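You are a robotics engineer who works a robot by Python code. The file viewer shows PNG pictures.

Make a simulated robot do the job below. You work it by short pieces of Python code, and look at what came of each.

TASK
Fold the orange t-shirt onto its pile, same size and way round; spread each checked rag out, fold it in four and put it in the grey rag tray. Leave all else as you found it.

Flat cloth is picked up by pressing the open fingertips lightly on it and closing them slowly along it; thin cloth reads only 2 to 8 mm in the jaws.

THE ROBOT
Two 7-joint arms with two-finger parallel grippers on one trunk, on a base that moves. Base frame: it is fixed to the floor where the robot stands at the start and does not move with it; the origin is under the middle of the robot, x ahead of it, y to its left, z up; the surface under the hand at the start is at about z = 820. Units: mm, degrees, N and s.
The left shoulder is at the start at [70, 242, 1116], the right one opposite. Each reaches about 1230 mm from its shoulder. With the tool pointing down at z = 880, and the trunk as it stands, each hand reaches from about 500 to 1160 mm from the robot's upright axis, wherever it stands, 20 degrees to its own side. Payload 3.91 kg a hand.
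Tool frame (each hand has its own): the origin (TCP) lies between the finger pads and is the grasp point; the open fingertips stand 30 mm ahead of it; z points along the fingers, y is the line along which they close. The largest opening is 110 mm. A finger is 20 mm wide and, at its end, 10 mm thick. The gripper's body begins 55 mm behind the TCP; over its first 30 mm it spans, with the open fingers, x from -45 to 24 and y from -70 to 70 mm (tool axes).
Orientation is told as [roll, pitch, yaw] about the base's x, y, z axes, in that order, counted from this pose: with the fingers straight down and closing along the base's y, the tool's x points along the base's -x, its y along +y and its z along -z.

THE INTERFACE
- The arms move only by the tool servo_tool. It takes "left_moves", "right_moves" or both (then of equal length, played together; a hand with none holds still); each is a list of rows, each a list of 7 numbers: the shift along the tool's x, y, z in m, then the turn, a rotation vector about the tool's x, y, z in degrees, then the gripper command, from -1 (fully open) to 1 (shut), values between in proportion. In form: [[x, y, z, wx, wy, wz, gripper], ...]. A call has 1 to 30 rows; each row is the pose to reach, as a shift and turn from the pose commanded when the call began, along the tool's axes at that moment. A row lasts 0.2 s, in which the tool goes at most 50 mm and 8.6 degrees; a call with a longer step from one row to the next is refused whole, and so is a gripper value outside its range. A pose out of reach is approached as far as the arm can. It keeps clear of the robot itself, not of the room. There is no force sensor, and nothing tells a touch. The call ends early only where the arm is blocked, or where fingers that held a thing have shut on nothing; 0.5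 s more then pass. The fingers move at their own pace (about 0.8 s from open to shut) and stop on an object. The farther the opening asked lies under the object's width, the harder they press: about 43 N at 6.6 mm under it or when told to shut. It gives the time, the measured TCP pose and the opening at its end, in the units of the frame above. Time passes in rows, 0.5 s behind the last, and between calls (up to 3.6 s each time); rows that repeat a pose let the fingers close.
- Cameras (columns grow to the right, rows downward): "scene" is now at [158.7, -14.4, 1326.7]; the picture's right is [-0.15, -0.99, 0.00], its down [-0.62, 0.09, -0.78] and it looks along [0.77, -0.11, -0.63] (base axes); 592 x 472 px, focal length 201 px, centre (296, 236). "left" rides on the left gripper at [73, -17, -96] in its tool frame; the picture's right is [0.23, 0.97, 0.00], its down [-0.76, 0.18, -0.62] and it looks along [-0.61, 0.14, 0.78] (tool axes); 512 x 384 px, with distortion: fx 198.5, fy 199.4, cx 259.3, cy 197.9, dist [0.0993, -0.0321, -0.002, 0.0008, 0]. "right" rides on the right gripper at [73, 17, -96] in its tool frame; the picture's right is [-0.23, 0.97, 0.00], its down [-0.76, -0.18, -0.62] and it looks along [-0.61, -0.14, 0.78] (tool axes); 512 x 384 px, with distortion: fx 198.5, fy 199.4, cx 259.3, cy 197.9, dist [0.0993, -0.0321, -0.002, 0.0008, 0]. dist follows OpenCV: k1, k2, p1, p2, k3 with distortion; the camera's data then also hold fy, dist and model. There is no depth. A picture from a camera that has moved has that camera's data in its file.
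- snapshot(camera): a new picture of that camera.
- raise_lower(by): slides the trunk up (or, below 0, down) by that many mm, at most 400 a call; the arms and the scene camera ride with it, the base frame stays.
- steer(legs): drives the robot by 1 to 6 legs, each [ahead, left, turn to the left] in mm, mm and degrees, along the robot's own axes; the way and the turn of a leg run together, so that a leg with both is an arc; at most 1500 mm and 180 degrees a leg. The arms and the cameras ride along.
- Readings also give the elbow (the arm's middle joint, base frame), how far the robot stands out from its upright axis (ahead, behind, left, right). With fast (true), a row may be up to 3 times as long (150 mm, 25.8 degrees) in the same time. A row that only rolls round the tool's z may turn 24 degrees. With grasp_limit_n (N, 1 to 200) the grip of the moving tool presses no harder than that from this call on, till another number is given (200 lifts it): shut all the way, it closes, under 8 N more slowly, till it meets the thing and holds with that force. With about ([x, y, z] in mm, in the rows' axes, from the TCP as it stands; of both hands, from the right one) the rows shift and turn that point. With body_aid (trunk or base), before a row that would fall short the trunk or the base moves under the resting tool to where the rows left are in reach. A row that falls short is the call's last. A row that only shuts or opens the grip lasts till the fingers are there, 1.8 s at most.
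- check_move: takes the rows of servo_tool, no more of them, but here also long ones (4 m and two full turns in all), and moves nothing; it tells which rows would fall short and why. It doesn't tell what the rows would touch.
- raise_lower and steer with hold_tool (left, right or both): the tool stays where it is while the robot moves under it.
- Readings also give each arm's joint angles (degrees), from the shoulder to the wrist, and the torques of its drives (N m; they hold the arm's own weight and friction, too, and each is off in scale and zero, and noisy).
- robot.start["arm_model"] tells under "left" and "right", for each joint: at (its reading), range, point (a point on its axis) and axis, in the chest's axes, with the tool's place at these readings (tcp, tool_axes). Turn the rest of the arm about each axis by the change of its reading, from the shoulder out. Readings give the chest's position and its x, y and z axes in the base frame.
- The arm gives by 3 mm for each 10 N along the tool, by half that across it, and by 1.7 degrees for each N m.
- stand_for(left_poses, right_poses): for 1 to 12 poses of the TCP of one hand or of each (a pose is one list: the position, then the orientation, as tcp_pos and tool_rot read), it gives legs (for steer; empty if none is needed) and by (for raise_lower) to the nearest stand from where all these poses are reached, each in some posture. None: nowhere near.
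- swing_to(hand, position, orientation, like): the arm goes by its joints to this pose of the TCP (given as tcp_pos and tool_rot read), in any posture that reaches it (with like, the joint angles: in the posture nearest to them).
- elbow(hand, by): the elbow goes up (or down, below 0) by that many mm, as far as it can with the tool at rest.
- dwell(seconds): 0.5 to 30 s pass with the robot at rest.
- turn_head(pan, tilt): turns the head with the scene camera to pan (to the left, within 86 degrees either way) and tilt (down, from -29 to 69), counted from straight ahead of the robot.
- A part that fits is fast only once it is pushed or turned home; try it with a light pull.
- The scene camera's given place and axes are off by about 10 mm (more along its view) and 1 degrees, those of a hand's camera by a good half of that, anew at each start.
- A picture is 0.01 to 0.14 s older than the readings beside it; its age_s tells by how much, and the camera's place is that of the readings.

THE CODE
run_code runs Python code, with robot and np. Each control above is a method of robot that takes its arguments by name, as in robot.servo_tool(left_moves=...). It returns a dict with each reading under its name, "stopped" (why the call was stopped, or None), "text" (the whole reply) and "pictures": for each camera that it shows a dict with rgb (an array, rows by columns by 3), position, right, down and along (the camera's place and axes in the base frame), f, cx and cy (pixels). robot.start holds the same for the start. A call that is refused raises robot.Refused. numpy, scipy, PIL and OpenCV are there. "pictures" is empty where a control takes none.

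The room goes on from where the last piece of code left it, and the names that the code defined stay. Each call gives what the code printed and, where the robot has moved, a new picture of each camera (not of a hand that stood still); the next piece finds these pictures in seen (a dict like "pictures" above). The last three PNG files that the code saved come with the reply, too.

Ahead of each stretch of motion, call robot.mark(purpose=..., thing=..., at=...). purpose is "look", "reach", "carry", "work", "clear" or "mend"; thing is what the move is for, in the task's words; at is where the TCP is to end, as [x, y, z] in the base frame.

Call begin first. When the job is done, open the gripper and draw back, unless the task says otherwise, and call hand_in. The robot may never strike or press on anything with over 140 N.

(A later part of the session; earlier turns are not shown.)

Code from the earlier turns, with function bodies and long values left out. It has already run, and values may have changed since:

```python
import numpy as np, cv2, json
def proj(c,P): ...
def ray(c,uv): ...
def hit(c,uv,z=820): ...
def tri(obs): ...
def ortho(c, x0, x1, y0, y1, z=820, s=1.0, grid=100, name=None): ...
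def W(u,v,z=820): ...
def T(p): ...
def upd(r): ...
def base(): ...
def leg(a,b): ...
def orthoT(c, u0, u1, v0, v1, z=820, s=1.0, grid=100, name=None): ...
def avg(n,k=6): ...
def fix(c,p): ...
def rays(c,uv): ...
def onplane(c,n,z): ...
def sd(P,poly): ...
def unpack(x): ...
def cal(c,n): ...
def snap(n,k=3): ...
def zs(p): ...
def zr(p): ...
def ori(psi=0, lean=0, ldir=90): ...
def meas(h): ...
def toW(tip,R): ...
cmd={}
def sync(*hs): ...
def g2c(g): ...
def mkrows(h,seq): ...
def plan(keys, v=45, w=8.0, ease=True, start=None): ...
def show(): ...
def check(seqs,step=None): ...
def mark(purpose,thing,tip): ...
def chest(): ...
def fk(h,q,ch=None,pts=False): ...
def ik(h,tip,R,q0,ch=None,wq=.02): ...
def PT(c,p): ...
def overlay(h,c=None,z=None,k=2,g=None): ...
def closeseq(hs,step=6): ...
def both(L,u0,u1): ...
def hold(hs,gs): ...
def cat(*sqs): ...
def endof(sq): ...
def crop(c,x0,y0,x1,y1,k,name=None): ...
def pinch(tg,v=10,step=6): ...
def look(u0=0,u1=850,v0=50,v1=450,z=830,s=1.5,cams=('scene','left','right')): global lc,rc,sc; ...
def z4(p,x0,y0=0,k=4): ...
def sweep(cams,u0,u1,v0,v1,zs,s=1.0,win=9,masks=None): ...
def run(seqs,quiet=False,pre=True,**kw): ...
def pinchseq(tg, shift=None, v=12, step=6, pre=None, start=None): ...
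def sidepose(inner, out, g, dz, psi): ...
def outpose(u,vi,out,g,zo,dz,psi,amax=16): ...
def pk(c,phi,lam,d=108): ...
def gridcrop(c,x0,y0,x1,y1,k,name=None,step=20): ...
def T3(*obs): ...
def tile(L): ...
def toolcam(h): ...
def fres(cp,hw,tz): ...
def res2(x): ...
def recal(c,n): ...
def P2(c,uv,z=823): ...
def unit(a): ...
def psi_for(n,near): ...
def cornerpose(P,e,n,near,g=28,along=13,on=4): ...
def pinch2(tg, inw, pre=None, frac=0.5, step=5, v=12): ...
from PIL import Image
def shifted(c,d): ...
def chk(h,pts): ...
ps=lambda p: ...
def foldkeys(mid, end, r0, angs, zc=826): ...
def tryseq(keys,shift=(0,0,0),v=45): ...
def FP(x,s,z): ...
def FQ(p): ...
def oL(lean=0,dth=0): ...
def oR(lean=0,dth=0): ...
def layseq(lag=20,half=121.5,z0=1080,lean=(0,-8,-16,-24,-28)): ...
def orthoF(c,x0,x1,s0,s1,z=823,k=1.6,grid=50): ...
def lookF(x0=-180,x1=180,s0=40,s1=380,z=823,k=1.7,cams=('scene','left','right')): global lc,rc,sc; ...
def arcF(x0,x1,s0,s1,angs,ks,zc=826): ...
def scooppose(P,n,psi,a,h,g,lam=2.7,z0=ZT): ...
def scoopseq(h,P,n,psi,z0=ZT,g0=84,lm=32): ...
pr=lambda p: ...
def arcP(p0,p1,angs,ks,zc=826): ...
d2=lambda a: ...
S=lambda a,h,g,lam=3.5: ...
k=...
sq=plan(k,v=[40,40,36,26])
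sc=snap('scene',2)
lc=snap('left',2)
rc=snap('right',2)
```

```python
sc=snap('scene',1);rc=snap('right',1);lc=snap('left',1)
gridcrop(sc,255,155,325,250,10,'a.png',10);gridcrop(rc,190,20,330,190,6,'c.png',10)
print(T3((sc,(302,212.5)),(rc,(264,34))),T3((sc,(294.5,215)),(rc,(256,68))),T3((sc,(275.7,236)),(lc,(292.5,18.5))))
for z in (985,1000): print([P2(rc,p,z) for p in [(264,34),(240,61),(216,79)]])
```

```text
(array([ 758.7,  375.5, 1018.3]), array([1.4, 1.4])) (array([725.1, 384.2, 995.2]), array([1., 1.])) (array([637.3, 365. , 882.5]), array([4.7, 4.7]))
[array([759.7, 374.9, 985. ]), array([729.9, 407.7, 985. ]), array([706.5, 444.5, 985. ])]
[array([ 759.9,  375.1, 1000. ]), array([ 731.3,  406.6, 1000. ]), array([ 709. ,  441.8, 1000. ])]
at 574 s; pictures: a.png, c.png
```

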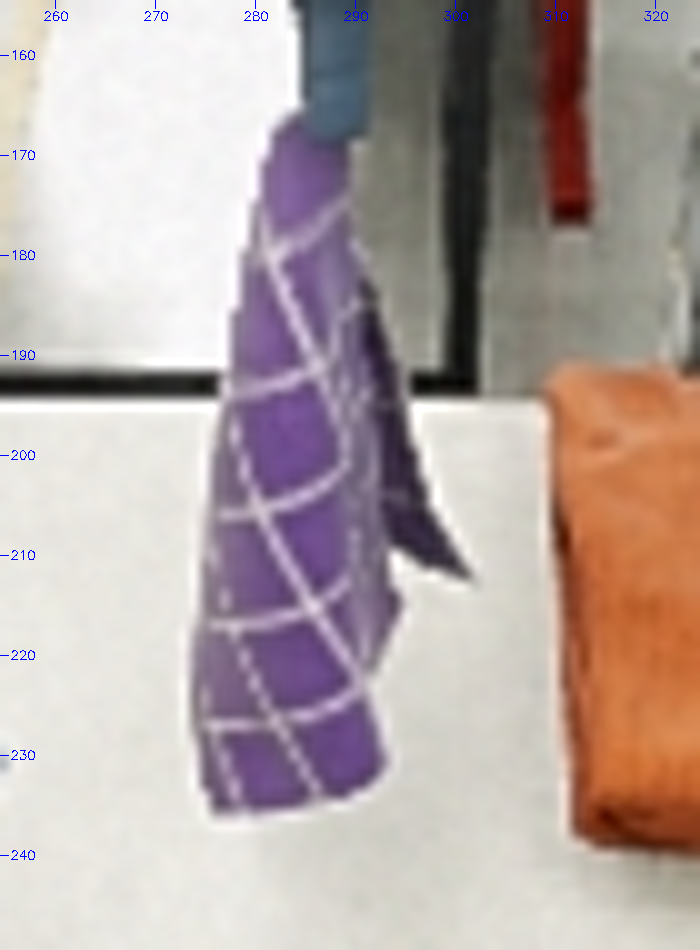

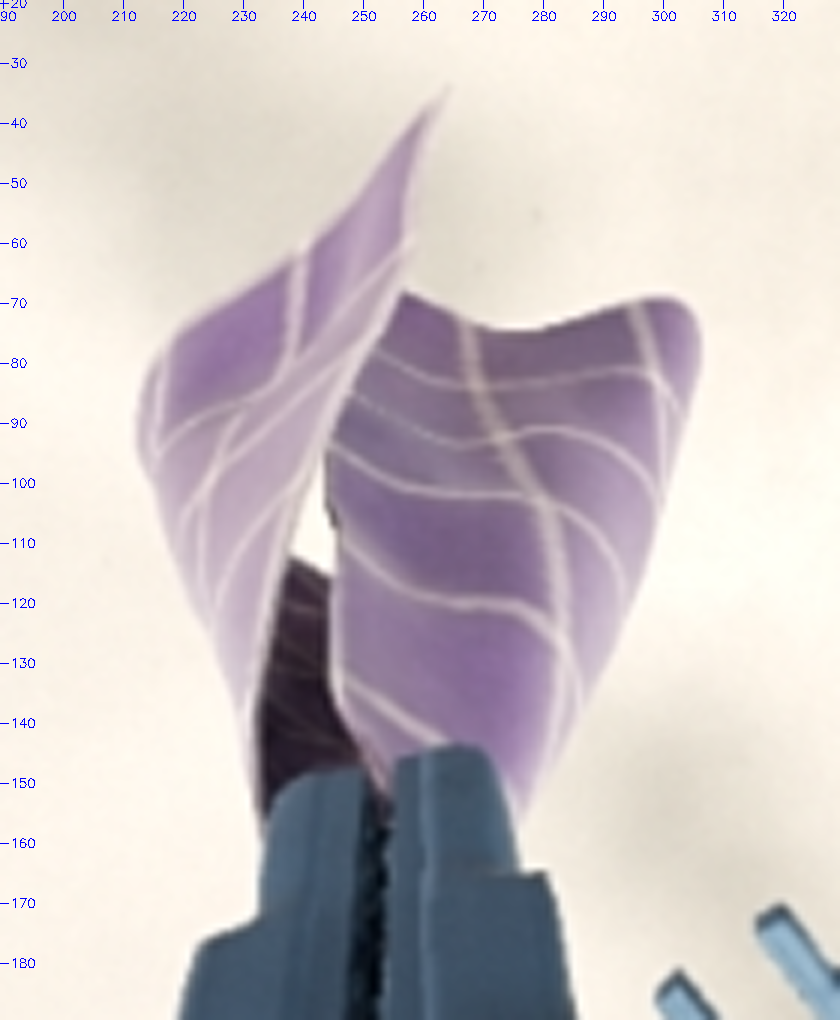

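```python
mark('reach','purple checked rag',(680,345,1018))
k={'right':[((680,405,1222),ori(22),0)],'left':[((625,283,1022),ori(-42,82,48),26)]}
run(plan(k,v=30,w=7))
```

```text
13 rows
left tip [ 625.3  282.3 1022.5] err [ 0.3 -0.7  0.5] ang 0.3 gap 25.6 q [ 10  46 -40 126   9 -18  32] tq [17.28, 19.85, 16.46, 15.18]
right tip [ 681.3  405.7 1222.6] err [1.3 0.7 0.6] ang 0.3 gap 1.6 q [ 105   22 -105   95  103  -80   48] tq [56.72, 0.46, 22.34, -0.37]
t 577.1 chest z 1400.9 base [ 725.1 -380.2   90.2]
at 577 s; pictures: scene, right, left
```

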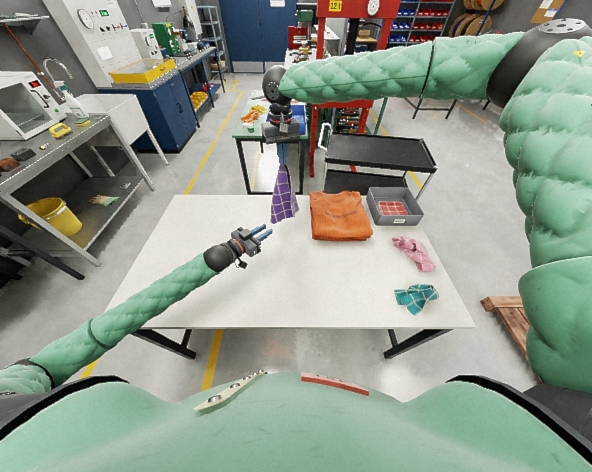

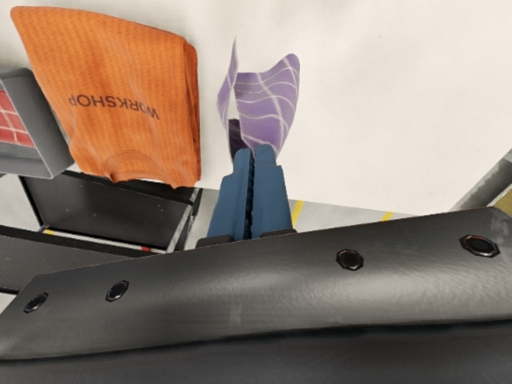

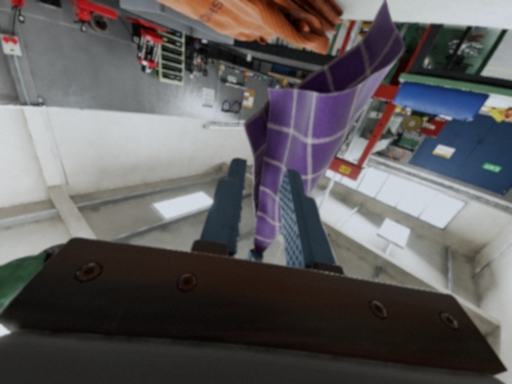

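```python
def three(sb=(245,150,315,245),lb=(150,0,360,250),rb=(190,10,330,190)):
    global sc,lc,rc
    sc=snap('scene',1);lc=snap('left',1);rc=snap('right',1)
    gridcrop(sc,*sb,10,'a.png',10);gridcrop(lc,*lb,4,'b.png');gridcrop(rc,*rb,6,'c.png',10)
for i in range(4): snap('scene',3)
three()
```

```text
at 578 s; pictures: a.png, b.png, c.png
```

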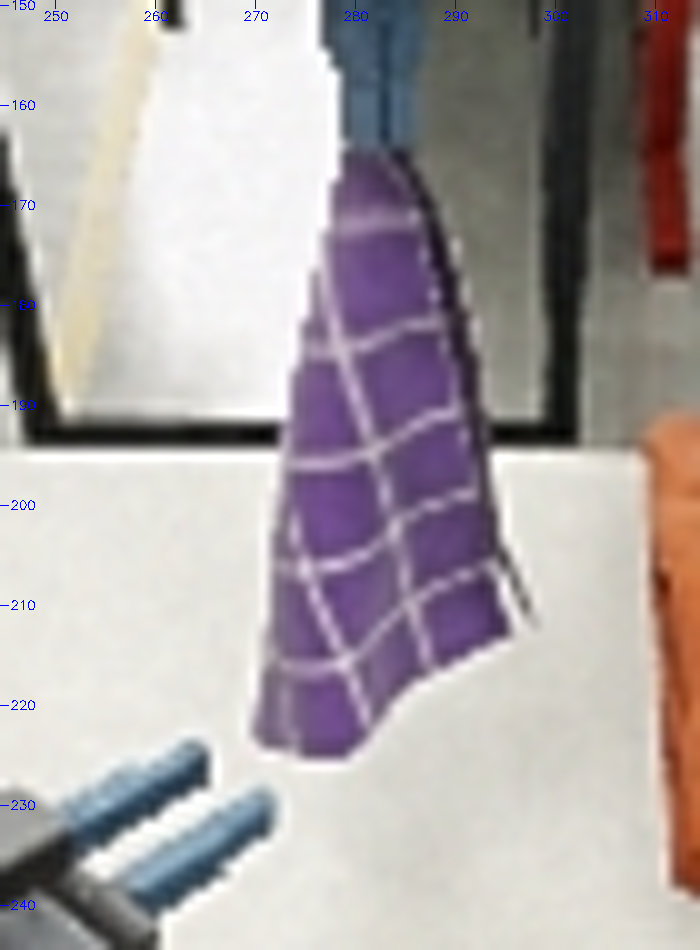

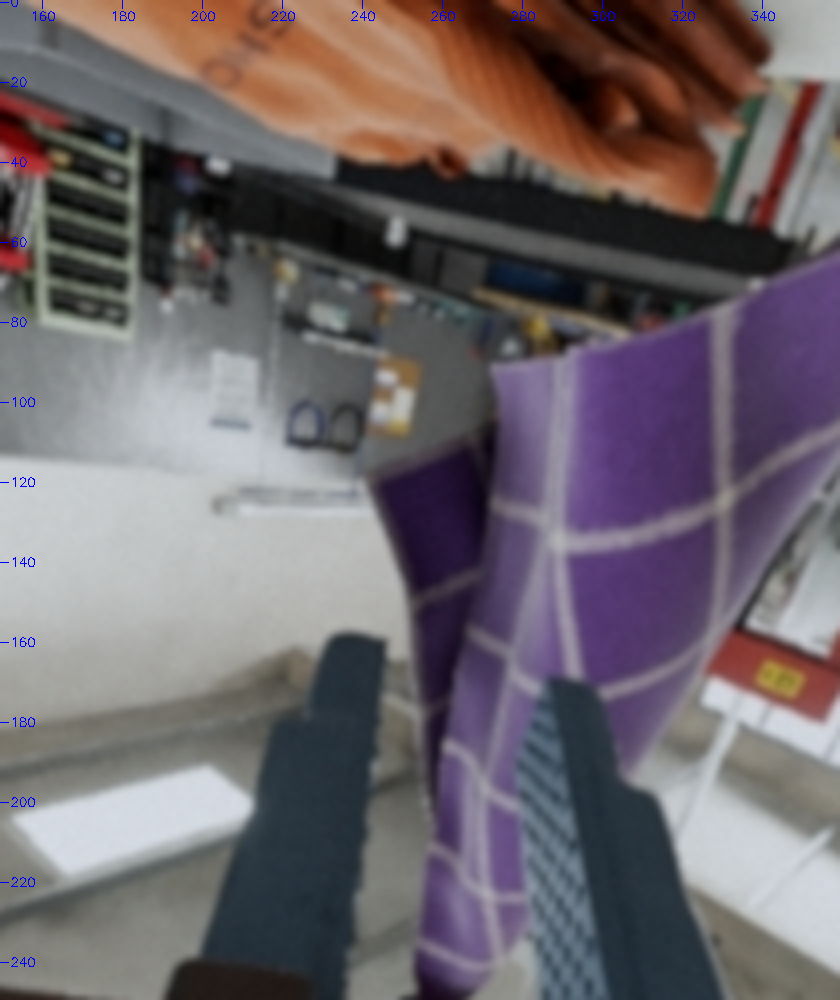

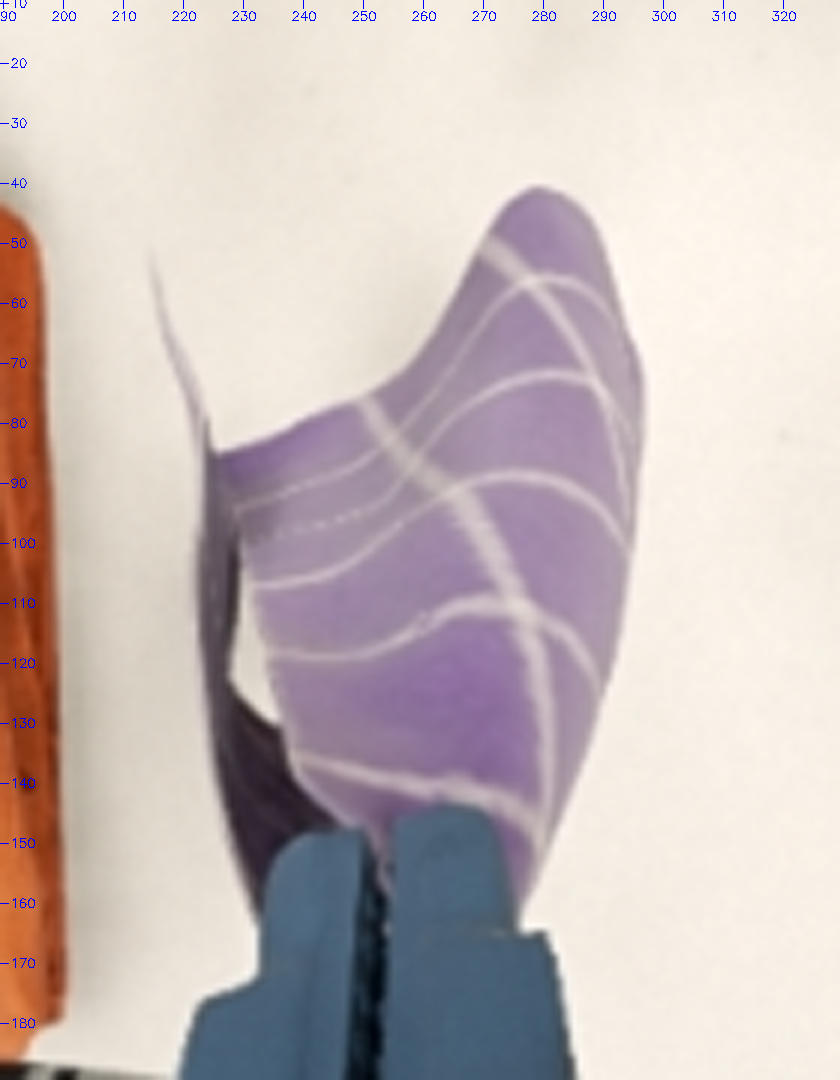

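```python
def settle(cam='right',box=(190,10,330,140),maxn=150,win=14,thr=25):
    x0,y0,x1,y1=box;H=[]
    for i in range(maxn):
        c=robot.snapshot(camera=cam)['pictures'][cam];im=c['rgb'][y0:y1,x0:x1].astype(float)
        im=cv2.GaussianBlur(im/im.mean(),(0,0),1);H.append(im)
        if len(H)>win:
            d=max((np.abs(h-im).max(2)>.13).sum() for h in H[-win:])
            if d<thr: break
    print('snaps',i,'d',d)
settle()
three()
```

```text
snaps 14 d 0
at 578 s; pictures: a.png, b.png, c.png
```

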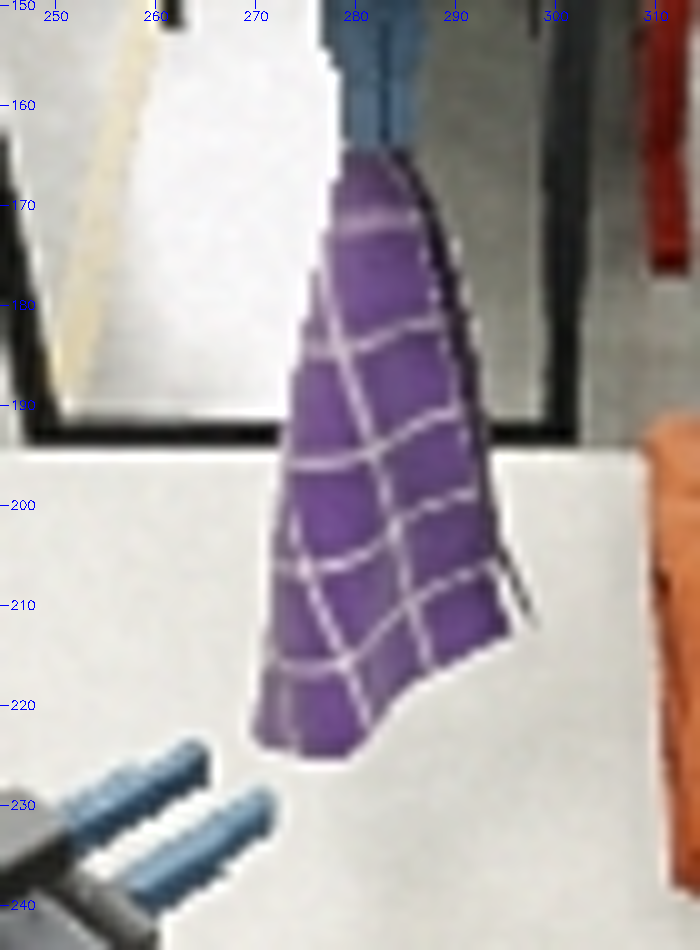

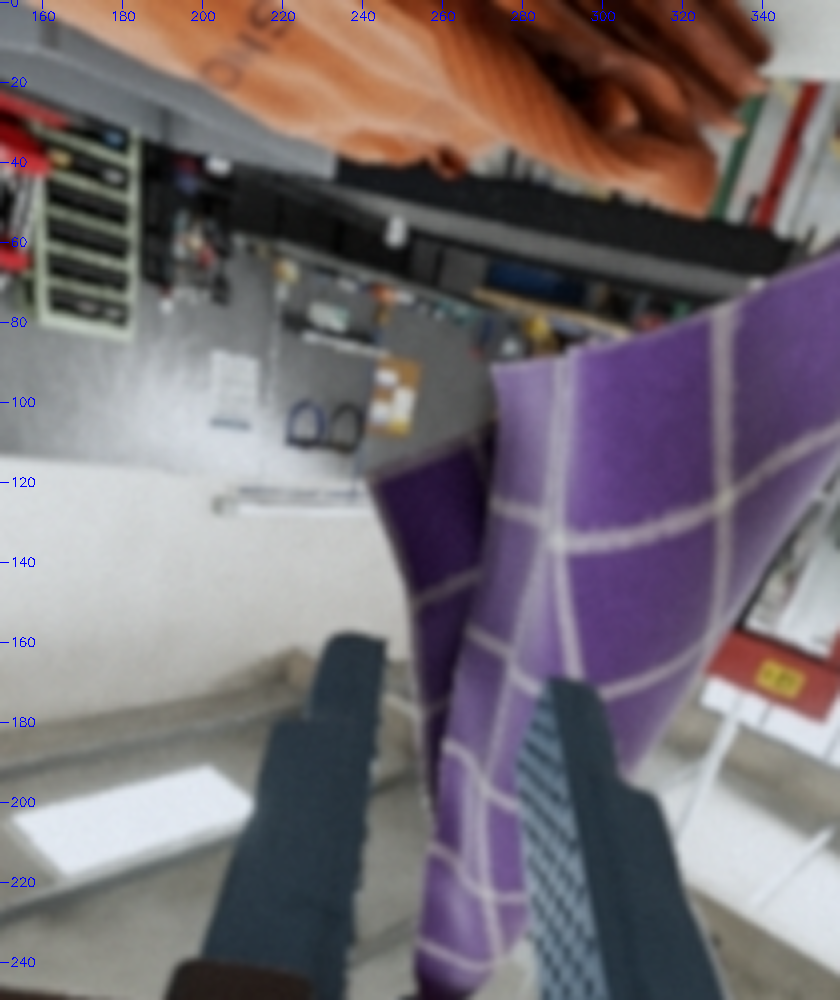

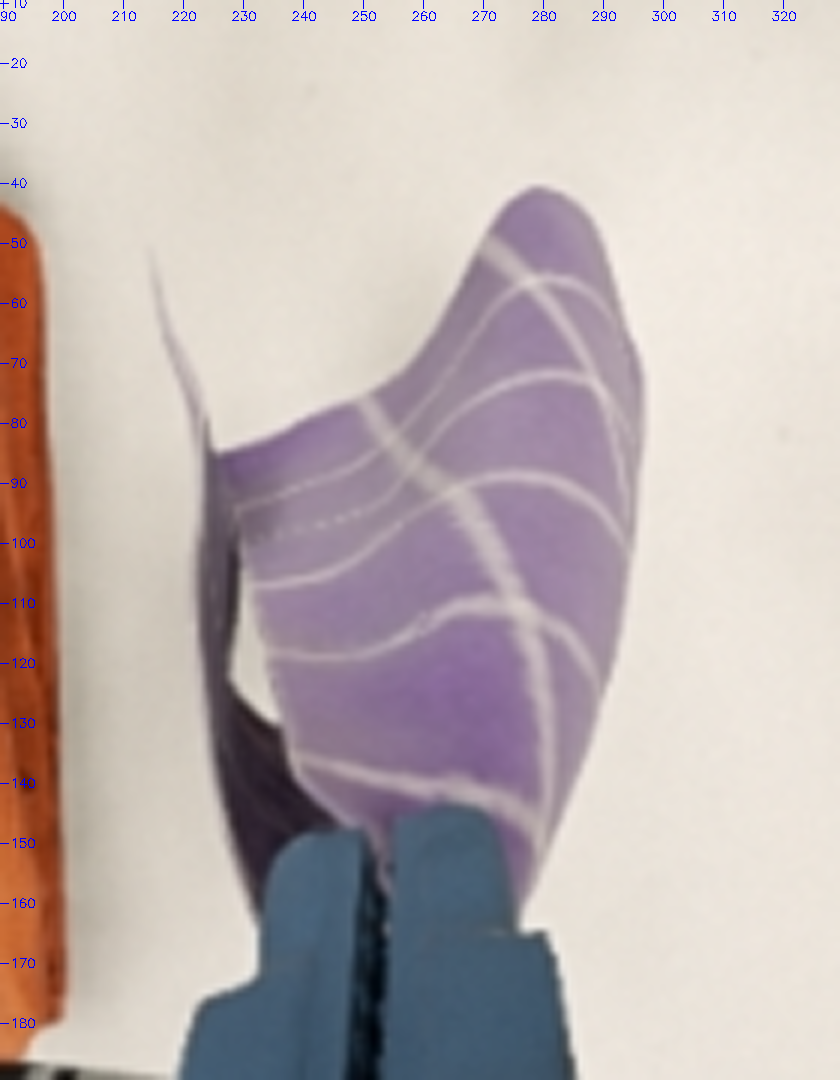

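```python
upd(robot.dwell(seconds=3))
three()
```

```text
at 582 s; pictures: scene, a.png, b.png, c.png
```

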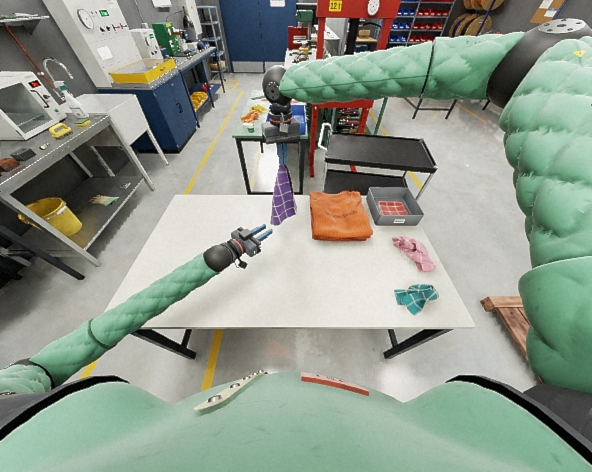

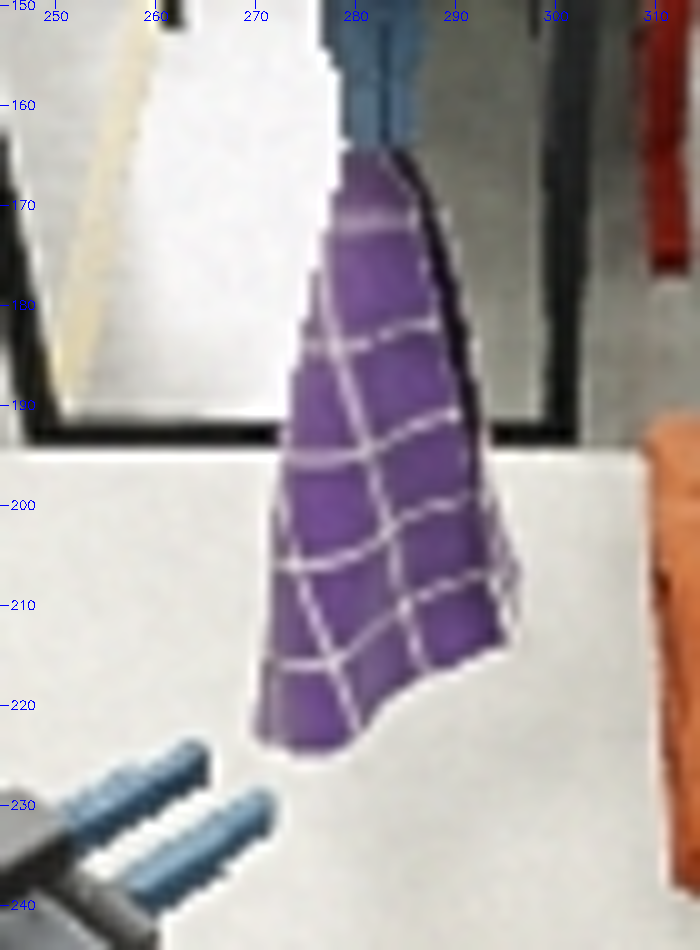

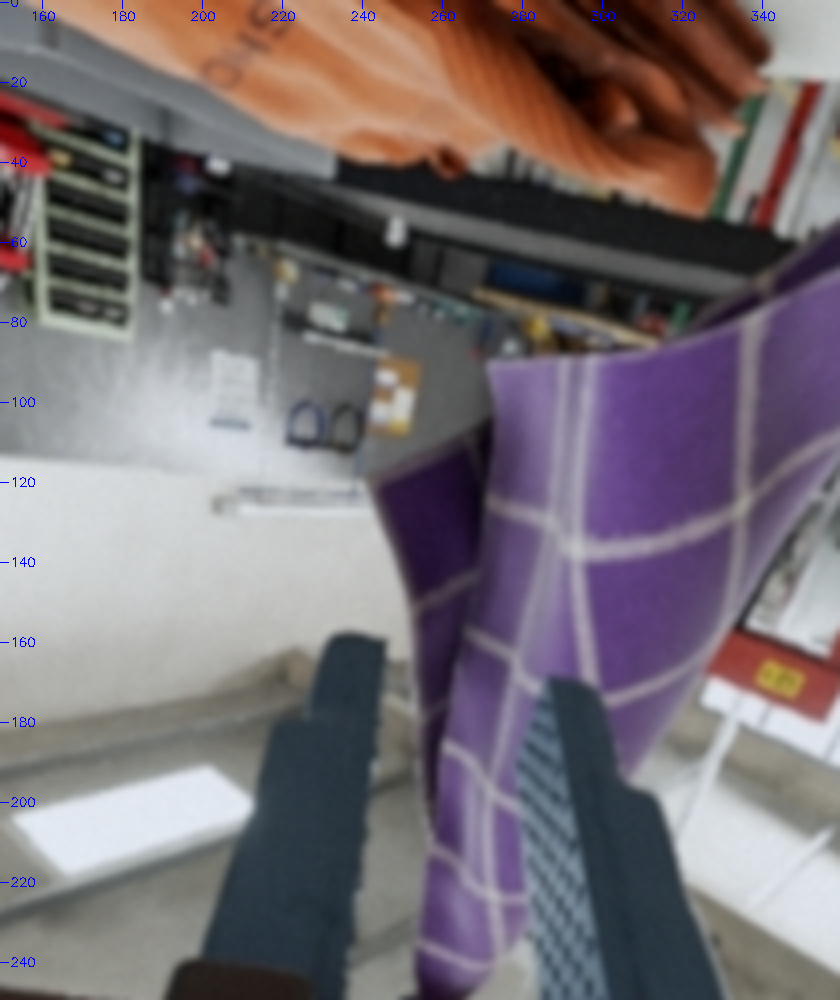

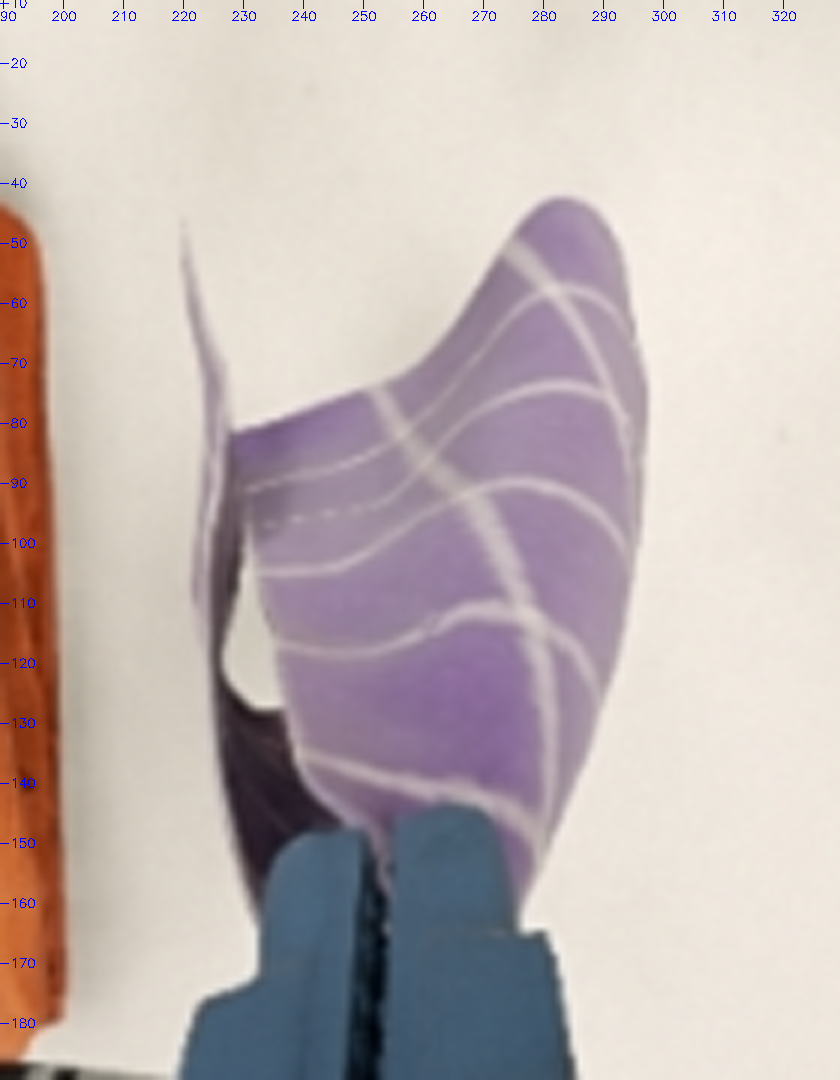

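```python
print('corner',T3((lc,(241,120)),(rc,(219.7,45))),T3((lc,(241,120)),(rc,(219.7,45)),(sc,(296,212))))
print('neigh',T3((lc,(271.5,90)),(rc,(228,82)),(sc,(295,214))))
print('hem1',T3((lc,(253,151)),(rc,(226,71))))
print('n line',T3((lc,(289.5,89.5)),(rc,(252,74))), T3((lc,(295,89)),(rc,(274,50))))
for z in (1000,1010): print([P2(rc,p,z) for p in [(220,45),(222,75),(223,90),(228,82),(252,74),(274,50),(284,42)]])
```

```text
corner (array([ 736.3,  366.1, 1016.1]), array([1.8, 1.8])) (array([ 735.3,  368.4, 1020.2]), array([4. , 4.2, 6. ]))
neigh (array([729.3, 408.5, 977.7]), array([0.8, 0.5, 0.7]))
hem1 (array([ 723. ,  385.9, 1052. ]), array([1.7, 1.7]))
n line (array([694. , 393.2, 971.9]), array([0.1, 0.1])) (array([666.4, 360. , 970.3]), array([0.2, 0.2]))
[array([ 739.6,  365.8, 1000. ]), array([ 735.9,  398. , 1000. ]), array([ 733.8,  416.4, 1000. ]), array([ 727.,  405., 1000.]), array([ 693.6,  389.5, 1000. ]), array([ 668.1,  358.8, 1000. ]), array([ 656.9,  349. , 1000. ])]
[array([ 738.1,  365.2, 1010. ]), array([ 734.5,  396.4, 1010. ]), array([ 732.5,  414.2, 1010. ]), array([ 725.9,  403.1, 1010. ]), array([ 693.5,  388.1, 1010. ]), array([ 668.8,  358.4, 1010. ]), array([ 657.9,  348.8, 1010. ])]
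at 582 s; pictures: none, as the robot has not moved
```

```python
Cc=np.array([736.3,366,1016.5]);Rl=ori(-10,66,80)
tg=Cc-Rl.apply([8,0,-13]);pre=tg-Rl.apply([0,0,30])
sq=plan({'left':[((690,300,1028),ori(-24,74,66),28),(pre,Rl,30)]},v=35);check(sq)
mark('reach','purple checked rag',tg)
run(sq)
three(sb=(265,170,325,245),lb=(180,60,340,240))
Image.fromarray(overlay('left',lc,k=2)).save('a.png')
```

```text
6 rows: every row is in reach
6 rows
left tip [ 733.9  353.3 1029.7] err [-0.3 -0.6 -1.1] ang 0.2 gap 29.6 q [ 13  13 -38 121 -16 -66  34] tq [21.95, -1.73, 10.44, 16.55]
right tip [ 682.5  405.  1222.2] err [ 2.5 -0.   0.2] ang 0.3 gap 1.6 q [ 105   22 -105   95  103  -80   48] tq [56.64, 1.16, 22.52, -0.69]
t 584.0 chest z 1400.9 base [ 725.2 -380.2   90.2]
at 584 s; pictures: scene, left, b.png, c.png, a.png
```

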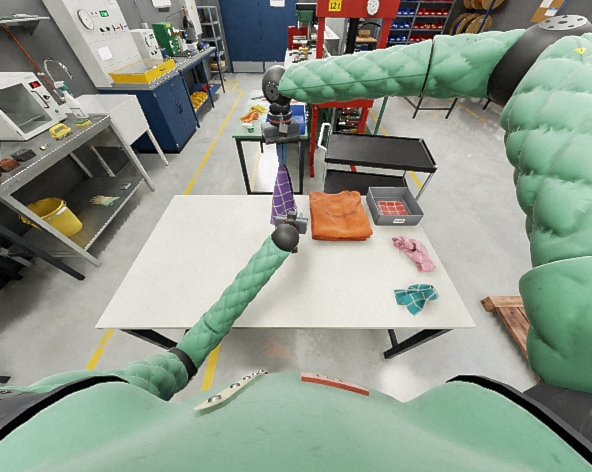

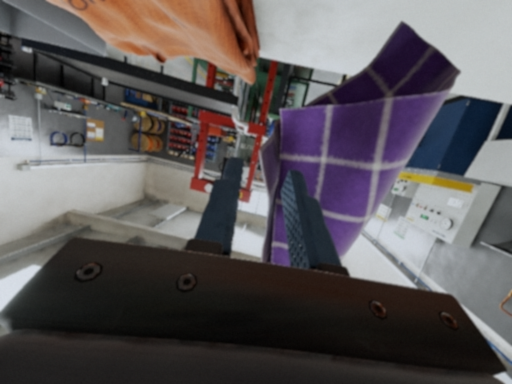

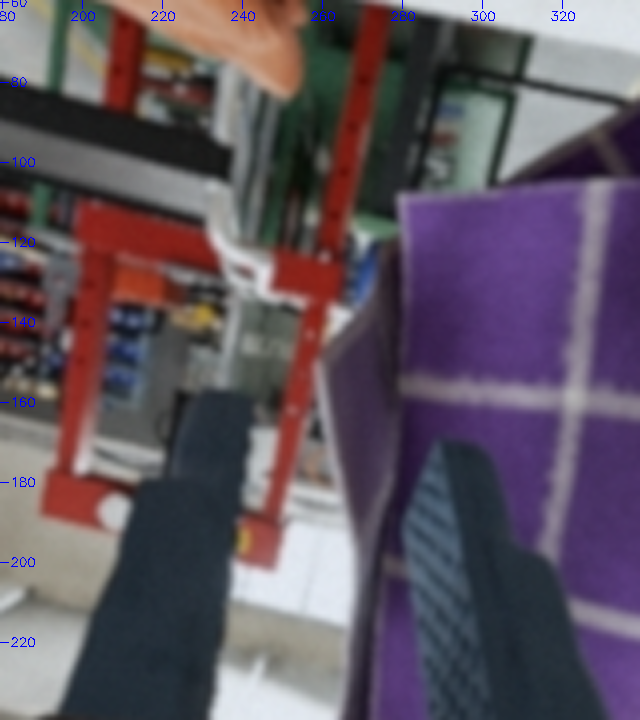

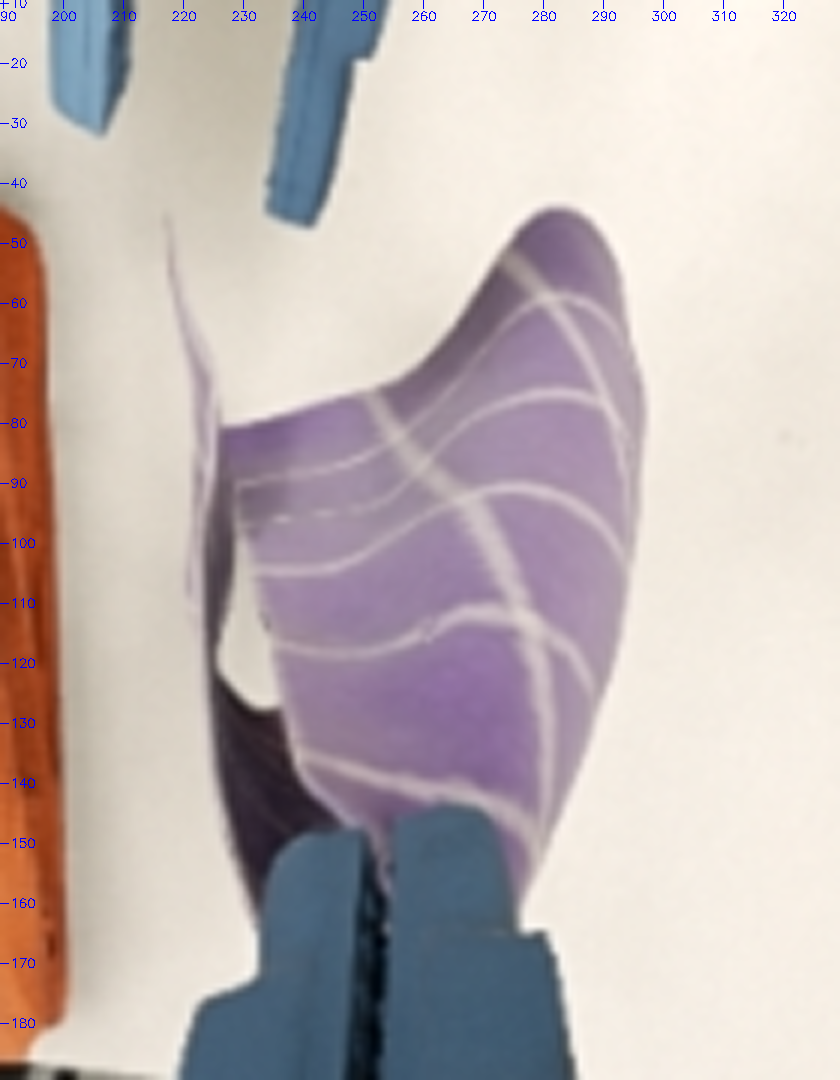

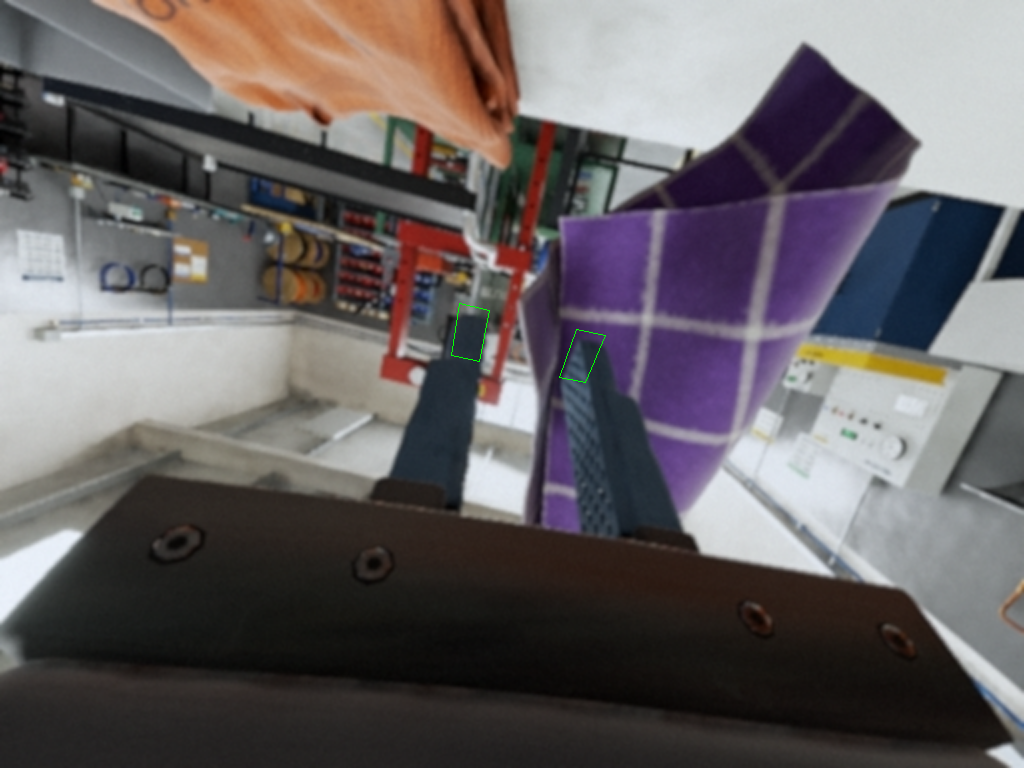

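```python
p,err=T3((lc,(259,149)),(rc,(217,44.5)));t,R=meas('left');print(p,err,R.inv().apply(p-t))
p2,err=T3((lc,(279,108)),(rc,(226,81)));print(p2,err,R.inv().apply(p2-t))
print([np.round(PT(rc,t+R.apply([x,y,0])),1) for x in (-7,7) for y in (-15,15)])
```

```text
[ 741.5  364.4 1015.2] [0.6 0.6] [ 8.2 -5.6 17.2]
[734.3 407.5 977.7] [0.8 0.8] [25.6  9.1 70.1]
[array([208. ,  31.4]), array([233.7,  43.5]), array([210.9,  25.1]), array([235.9,  37.1])]
at 584 s; pictures: none, as the robot has not moved
```

```python
tg=cmd['left'][0]+Rl.apply([0,-1.5,29.7])
a=plan({'left':[(tg,Rl,24)]},v=16)
a['left']+=[(tg,Rl,0)]
run(a)
three(sb=(265,170,325,245),lb=(180,60,340,240))
```

```text
3 rows
left tip [ 739.6  379.7 1017.6] err [-0.8 -0.7 -1. ] ang 0.1 gap 1.6 q [ 14  12 -38 117 -16 -64  34] tq [23.74, -2.07, 10.06, 17.95]
right tip [ 682.6  405.1 1222.1] err [2.6 0.1 0.1] ang 0.3 gap 1.6 q [ 105   22 -105   95  103  -80   48] tq [56.34, 0.2, 22.39, -0.55]
t 585.5 chest z 1400.9 base [ 725.1 -380.3   90.2]
at 587 s; pictures: scene, left, a.png, b.png, c.png
```

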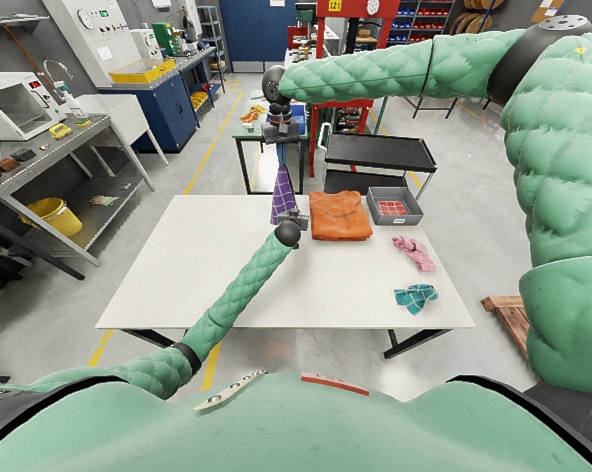

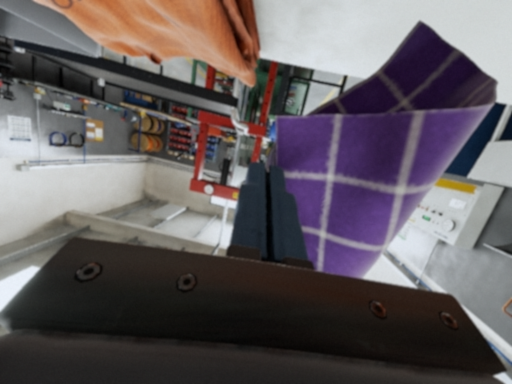

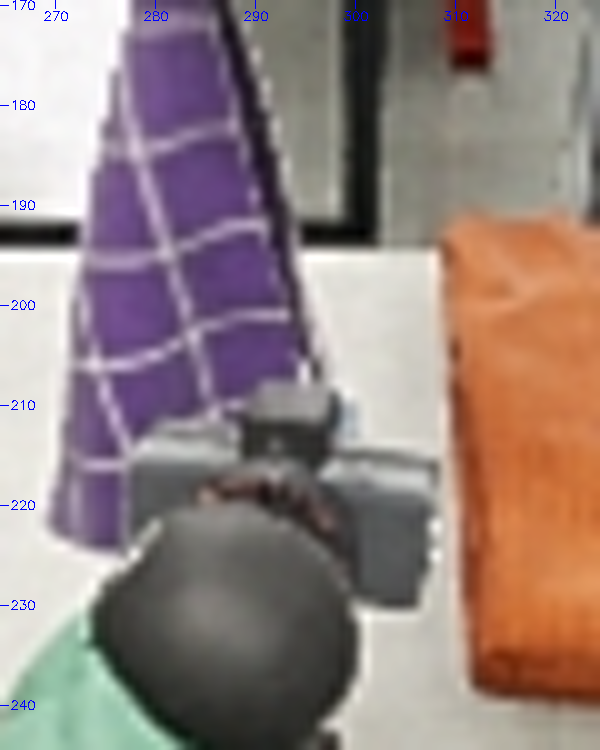

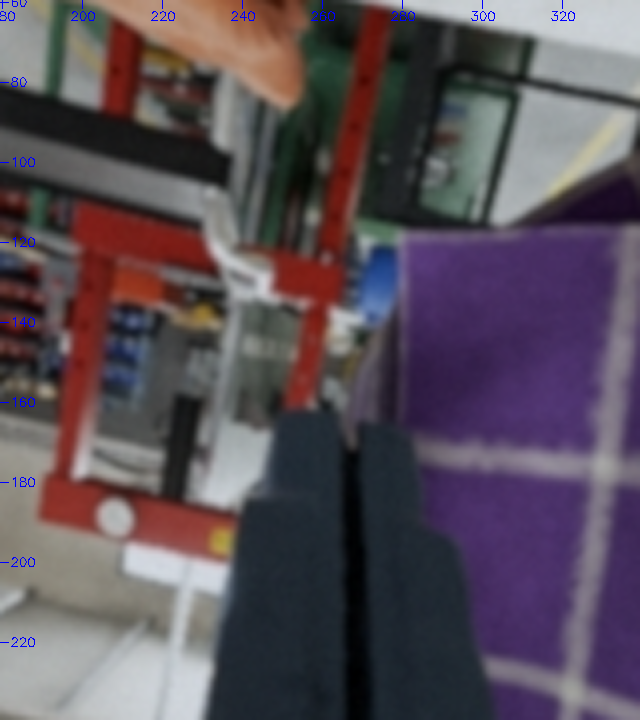

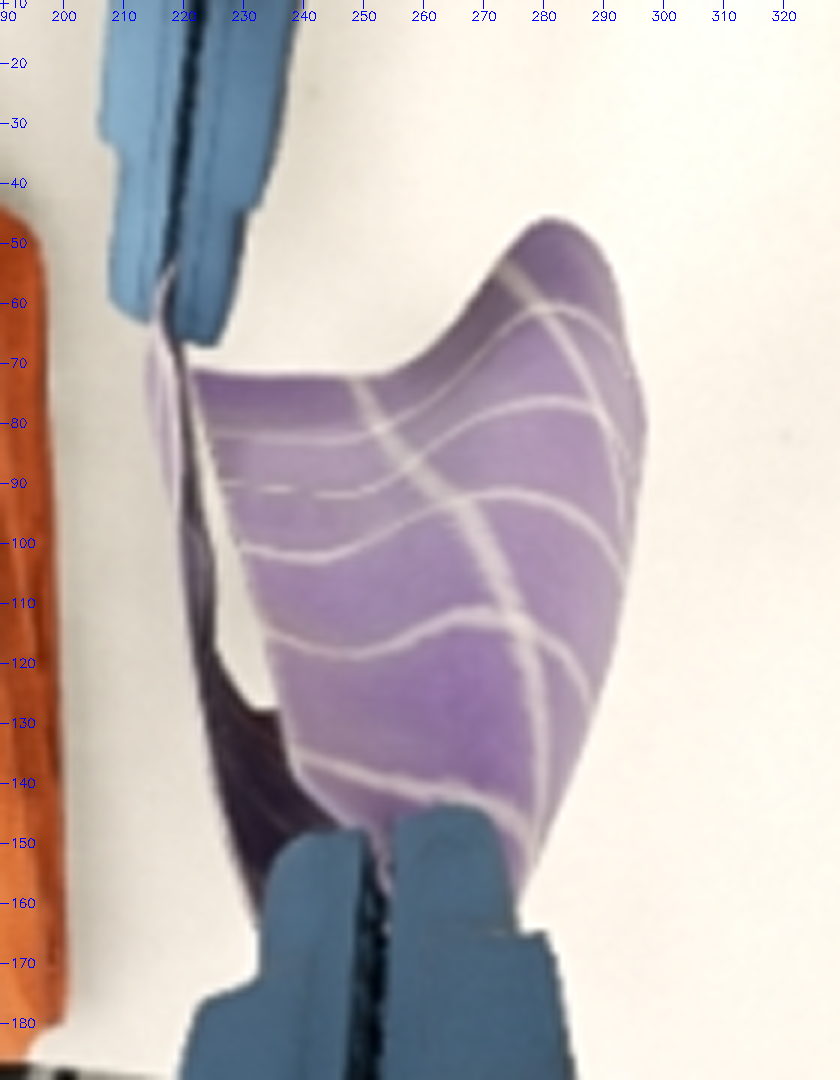

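```python
print([j['range'] for j in robot.start['arm_model']['right']['joints']] if 'joints' in robot.start['arm_model']['right'] else robot.start['arm_model']['right'])
u0=345;v0=240
def stretch(psi,u1=u0):
    return {'left':[((670,290,1030),ori(-6,56,84),0),((540,190,1065),ori(-2,28,88),0),((u1+50,135,1100),ori(0,6,90),0),((u1,v0-121,1108),ori(0),0)],
   'right':[((635,375,1222),ori(-15),0),((530,360,1200),ori(-52),0),((u1+42,358,1128),ori(psi+4),0),((u1-9,v0+110,1108),ori(psi),0)]}
for psi in (-75,-85,-95,-105):
    k=stretch(psi);sq=plan(k,v=40);print(psi,max(np.linalg.norm(a[0]-b[0]) for a,b in zip(sq['left'],sq['right'])));check(sq)
```

```text
{'at': [101.23, 55.15, -90.34, 96.07, -82.92, 97.86, -138.53], 'range': [[-66.0, 170.0], [-23.0, 147.0], [-147.0, 147.0], [2.0, 144.0], [-164.0, 164.0], [-115.0, 115.0], [-172.0, 172.0]], 'point': [[59.8, -155.8, 1.3], [59.8, -242.4, 1.3], [150.6, -375.5, 20.2], [392.3, -665.0, 70.3], [534.4, -588.4, 98.8], [785.9, -366.0, 149.0], [786.8, -366.0, 94.1]], 'axis': [[0.0, -1.0, 0.0001], [0.2036, -0.0001, -0.9791], [0.5595, -0.8206, 0.1164], [-0.1988, 0.0035, 0.98], [0.7409, 0.6551, 0.1479], [-0.6611, 0.7502, -0.0111], [0.0158, -0.0009, -0.9999]], 'slides': [False, False, False, False, False, False, False], 'tcp': [788.9, -366.1, -40.9], 'tool_axes': [[-0.9999, 0.0014, -0.0158], [0.0014, 1.0, -0.0008], [0.0158, -0.0009, -0.9999]]}
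-75 231.17525819170177
16 rows: every row is in reach
-85 231.17525819170177
16 rows: every row is in reach
-95 231.17525819170183
17 rows: every row is in reach
-105 231.17525819170183
18 rows: every row is in reach
at 587 s; pictures: scene
```

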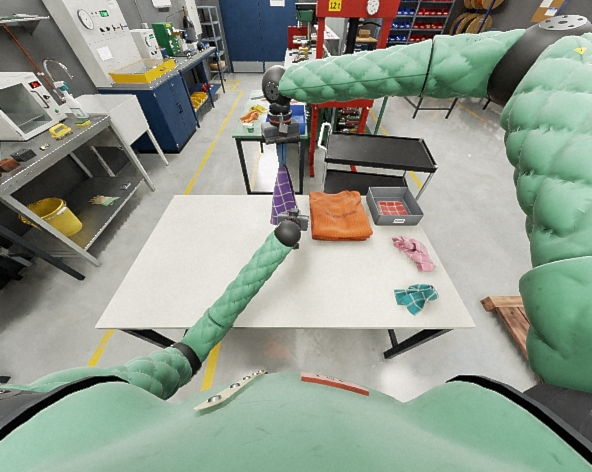

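```python
LP=[(10,1080),(86,1018),(178,925),(248,858),(325,840)]
def layW(psi,lean=(0,-8,-16,-24,-28),leanR=(0,-10,-20,-28,-32),u1=u0,sep=231):
    L=[];Rr=[]
    for (s,z),l,lr in zip(LP,lean,leanR):
        R1=ori(0,l,0);R2=ori(psi,lr,0);t=np.array([u1+s,v0-121,z]);hem=t+R1.apply([0,0,-12.5])+[0,sep,0]
        L.append((t,R1,0));Rr.append((hem-R2.apply([-9,0,-12]),R2,0))
    return {'left':L,'right':Rr}
for psi in (-90,-105,-120,-135,-150):
    a=plan(stretch(psi),v=40);b=plan(layW(psi),v=36,start=endof(a));print(psi,end=' ');check(cat(a,b))
```

```text
-90 31 rows: every row is in reach
-105 32 rows: every row is in reach
-120 34 rows: right hand would fall short: row 16, 17, 18, 19, 20, 21 (row 16: the arm would meet the robot's body; short by 17.0 mm and 5.0 degrees; the last pose is in reach with the trunk moved by 50.0 mm; with body_aid the robot looks for a place from which the rows are in reach)
-135 36 rows: right hand would fall short: row 15, 16, 17, 18, 19, 20, 21, 22, 23, 24, 25 (row 15: the arm would meet the robot's body; short by 3.0 mm and 1.0 degrees; the last pose is in reach with the trunk moved by 50.0 mm; with body_aid the robot looks for a place from which the rows are in reach)
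-150 38 rows: right hand would fall short: row 15, 16, 17, 18, 19, 20, 21, 22, 23, 24, 25, 26, 27, 28 (row 15: the arm would meet the robot's body; short by 12.0 mm and 7.0 degrees; the last pose is in reach with the trunk moved by 50.0 mm; with body_aid the robot looks for a place from which the rows are in reach)
at 587 s; pictures: scene
```

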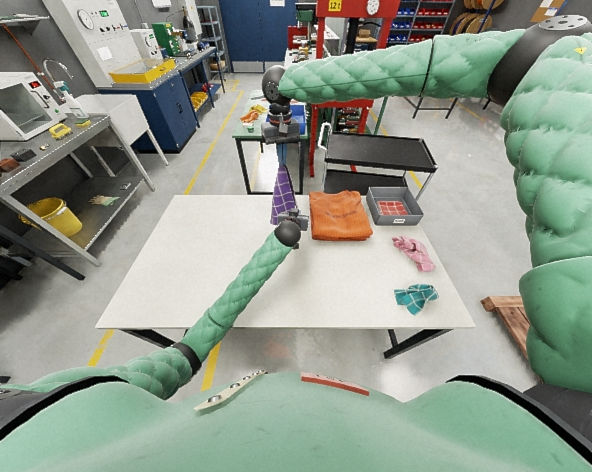

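```python
PSI=-103
mark('work','purple checked rag',(u0,v0-121,1108))
run(plan(stretch(PSI),v=36))
sc=snap('scene',1);lc=snap('left',1);rc=snap('right',1)
crop(sc,90,150,260,330,5,'a.png')
```

```text
18 rows
left tip [ 343.5  117.6 1107.5] err [-1.5 -1.4 -0.5] ang 0.0 gap 1.6 q [  23   71  -26  138   77 -102   54] tq [18.36, 29.1, 18.87, 5.78]
right tip [ 335.8  349.4 1107.9] err [-0.2 -0.6 -0.1] ang 0.3 gap 1.6 q [ 112  -20 -127   69  130  -60  174] tq [54.04, 11.95, 15.74, -6.21]
t 591.5 chest z 1400.5 base [ 725.1 -380.3   90.2]
at 593 s; pictures: scene, right, left, a.png
```

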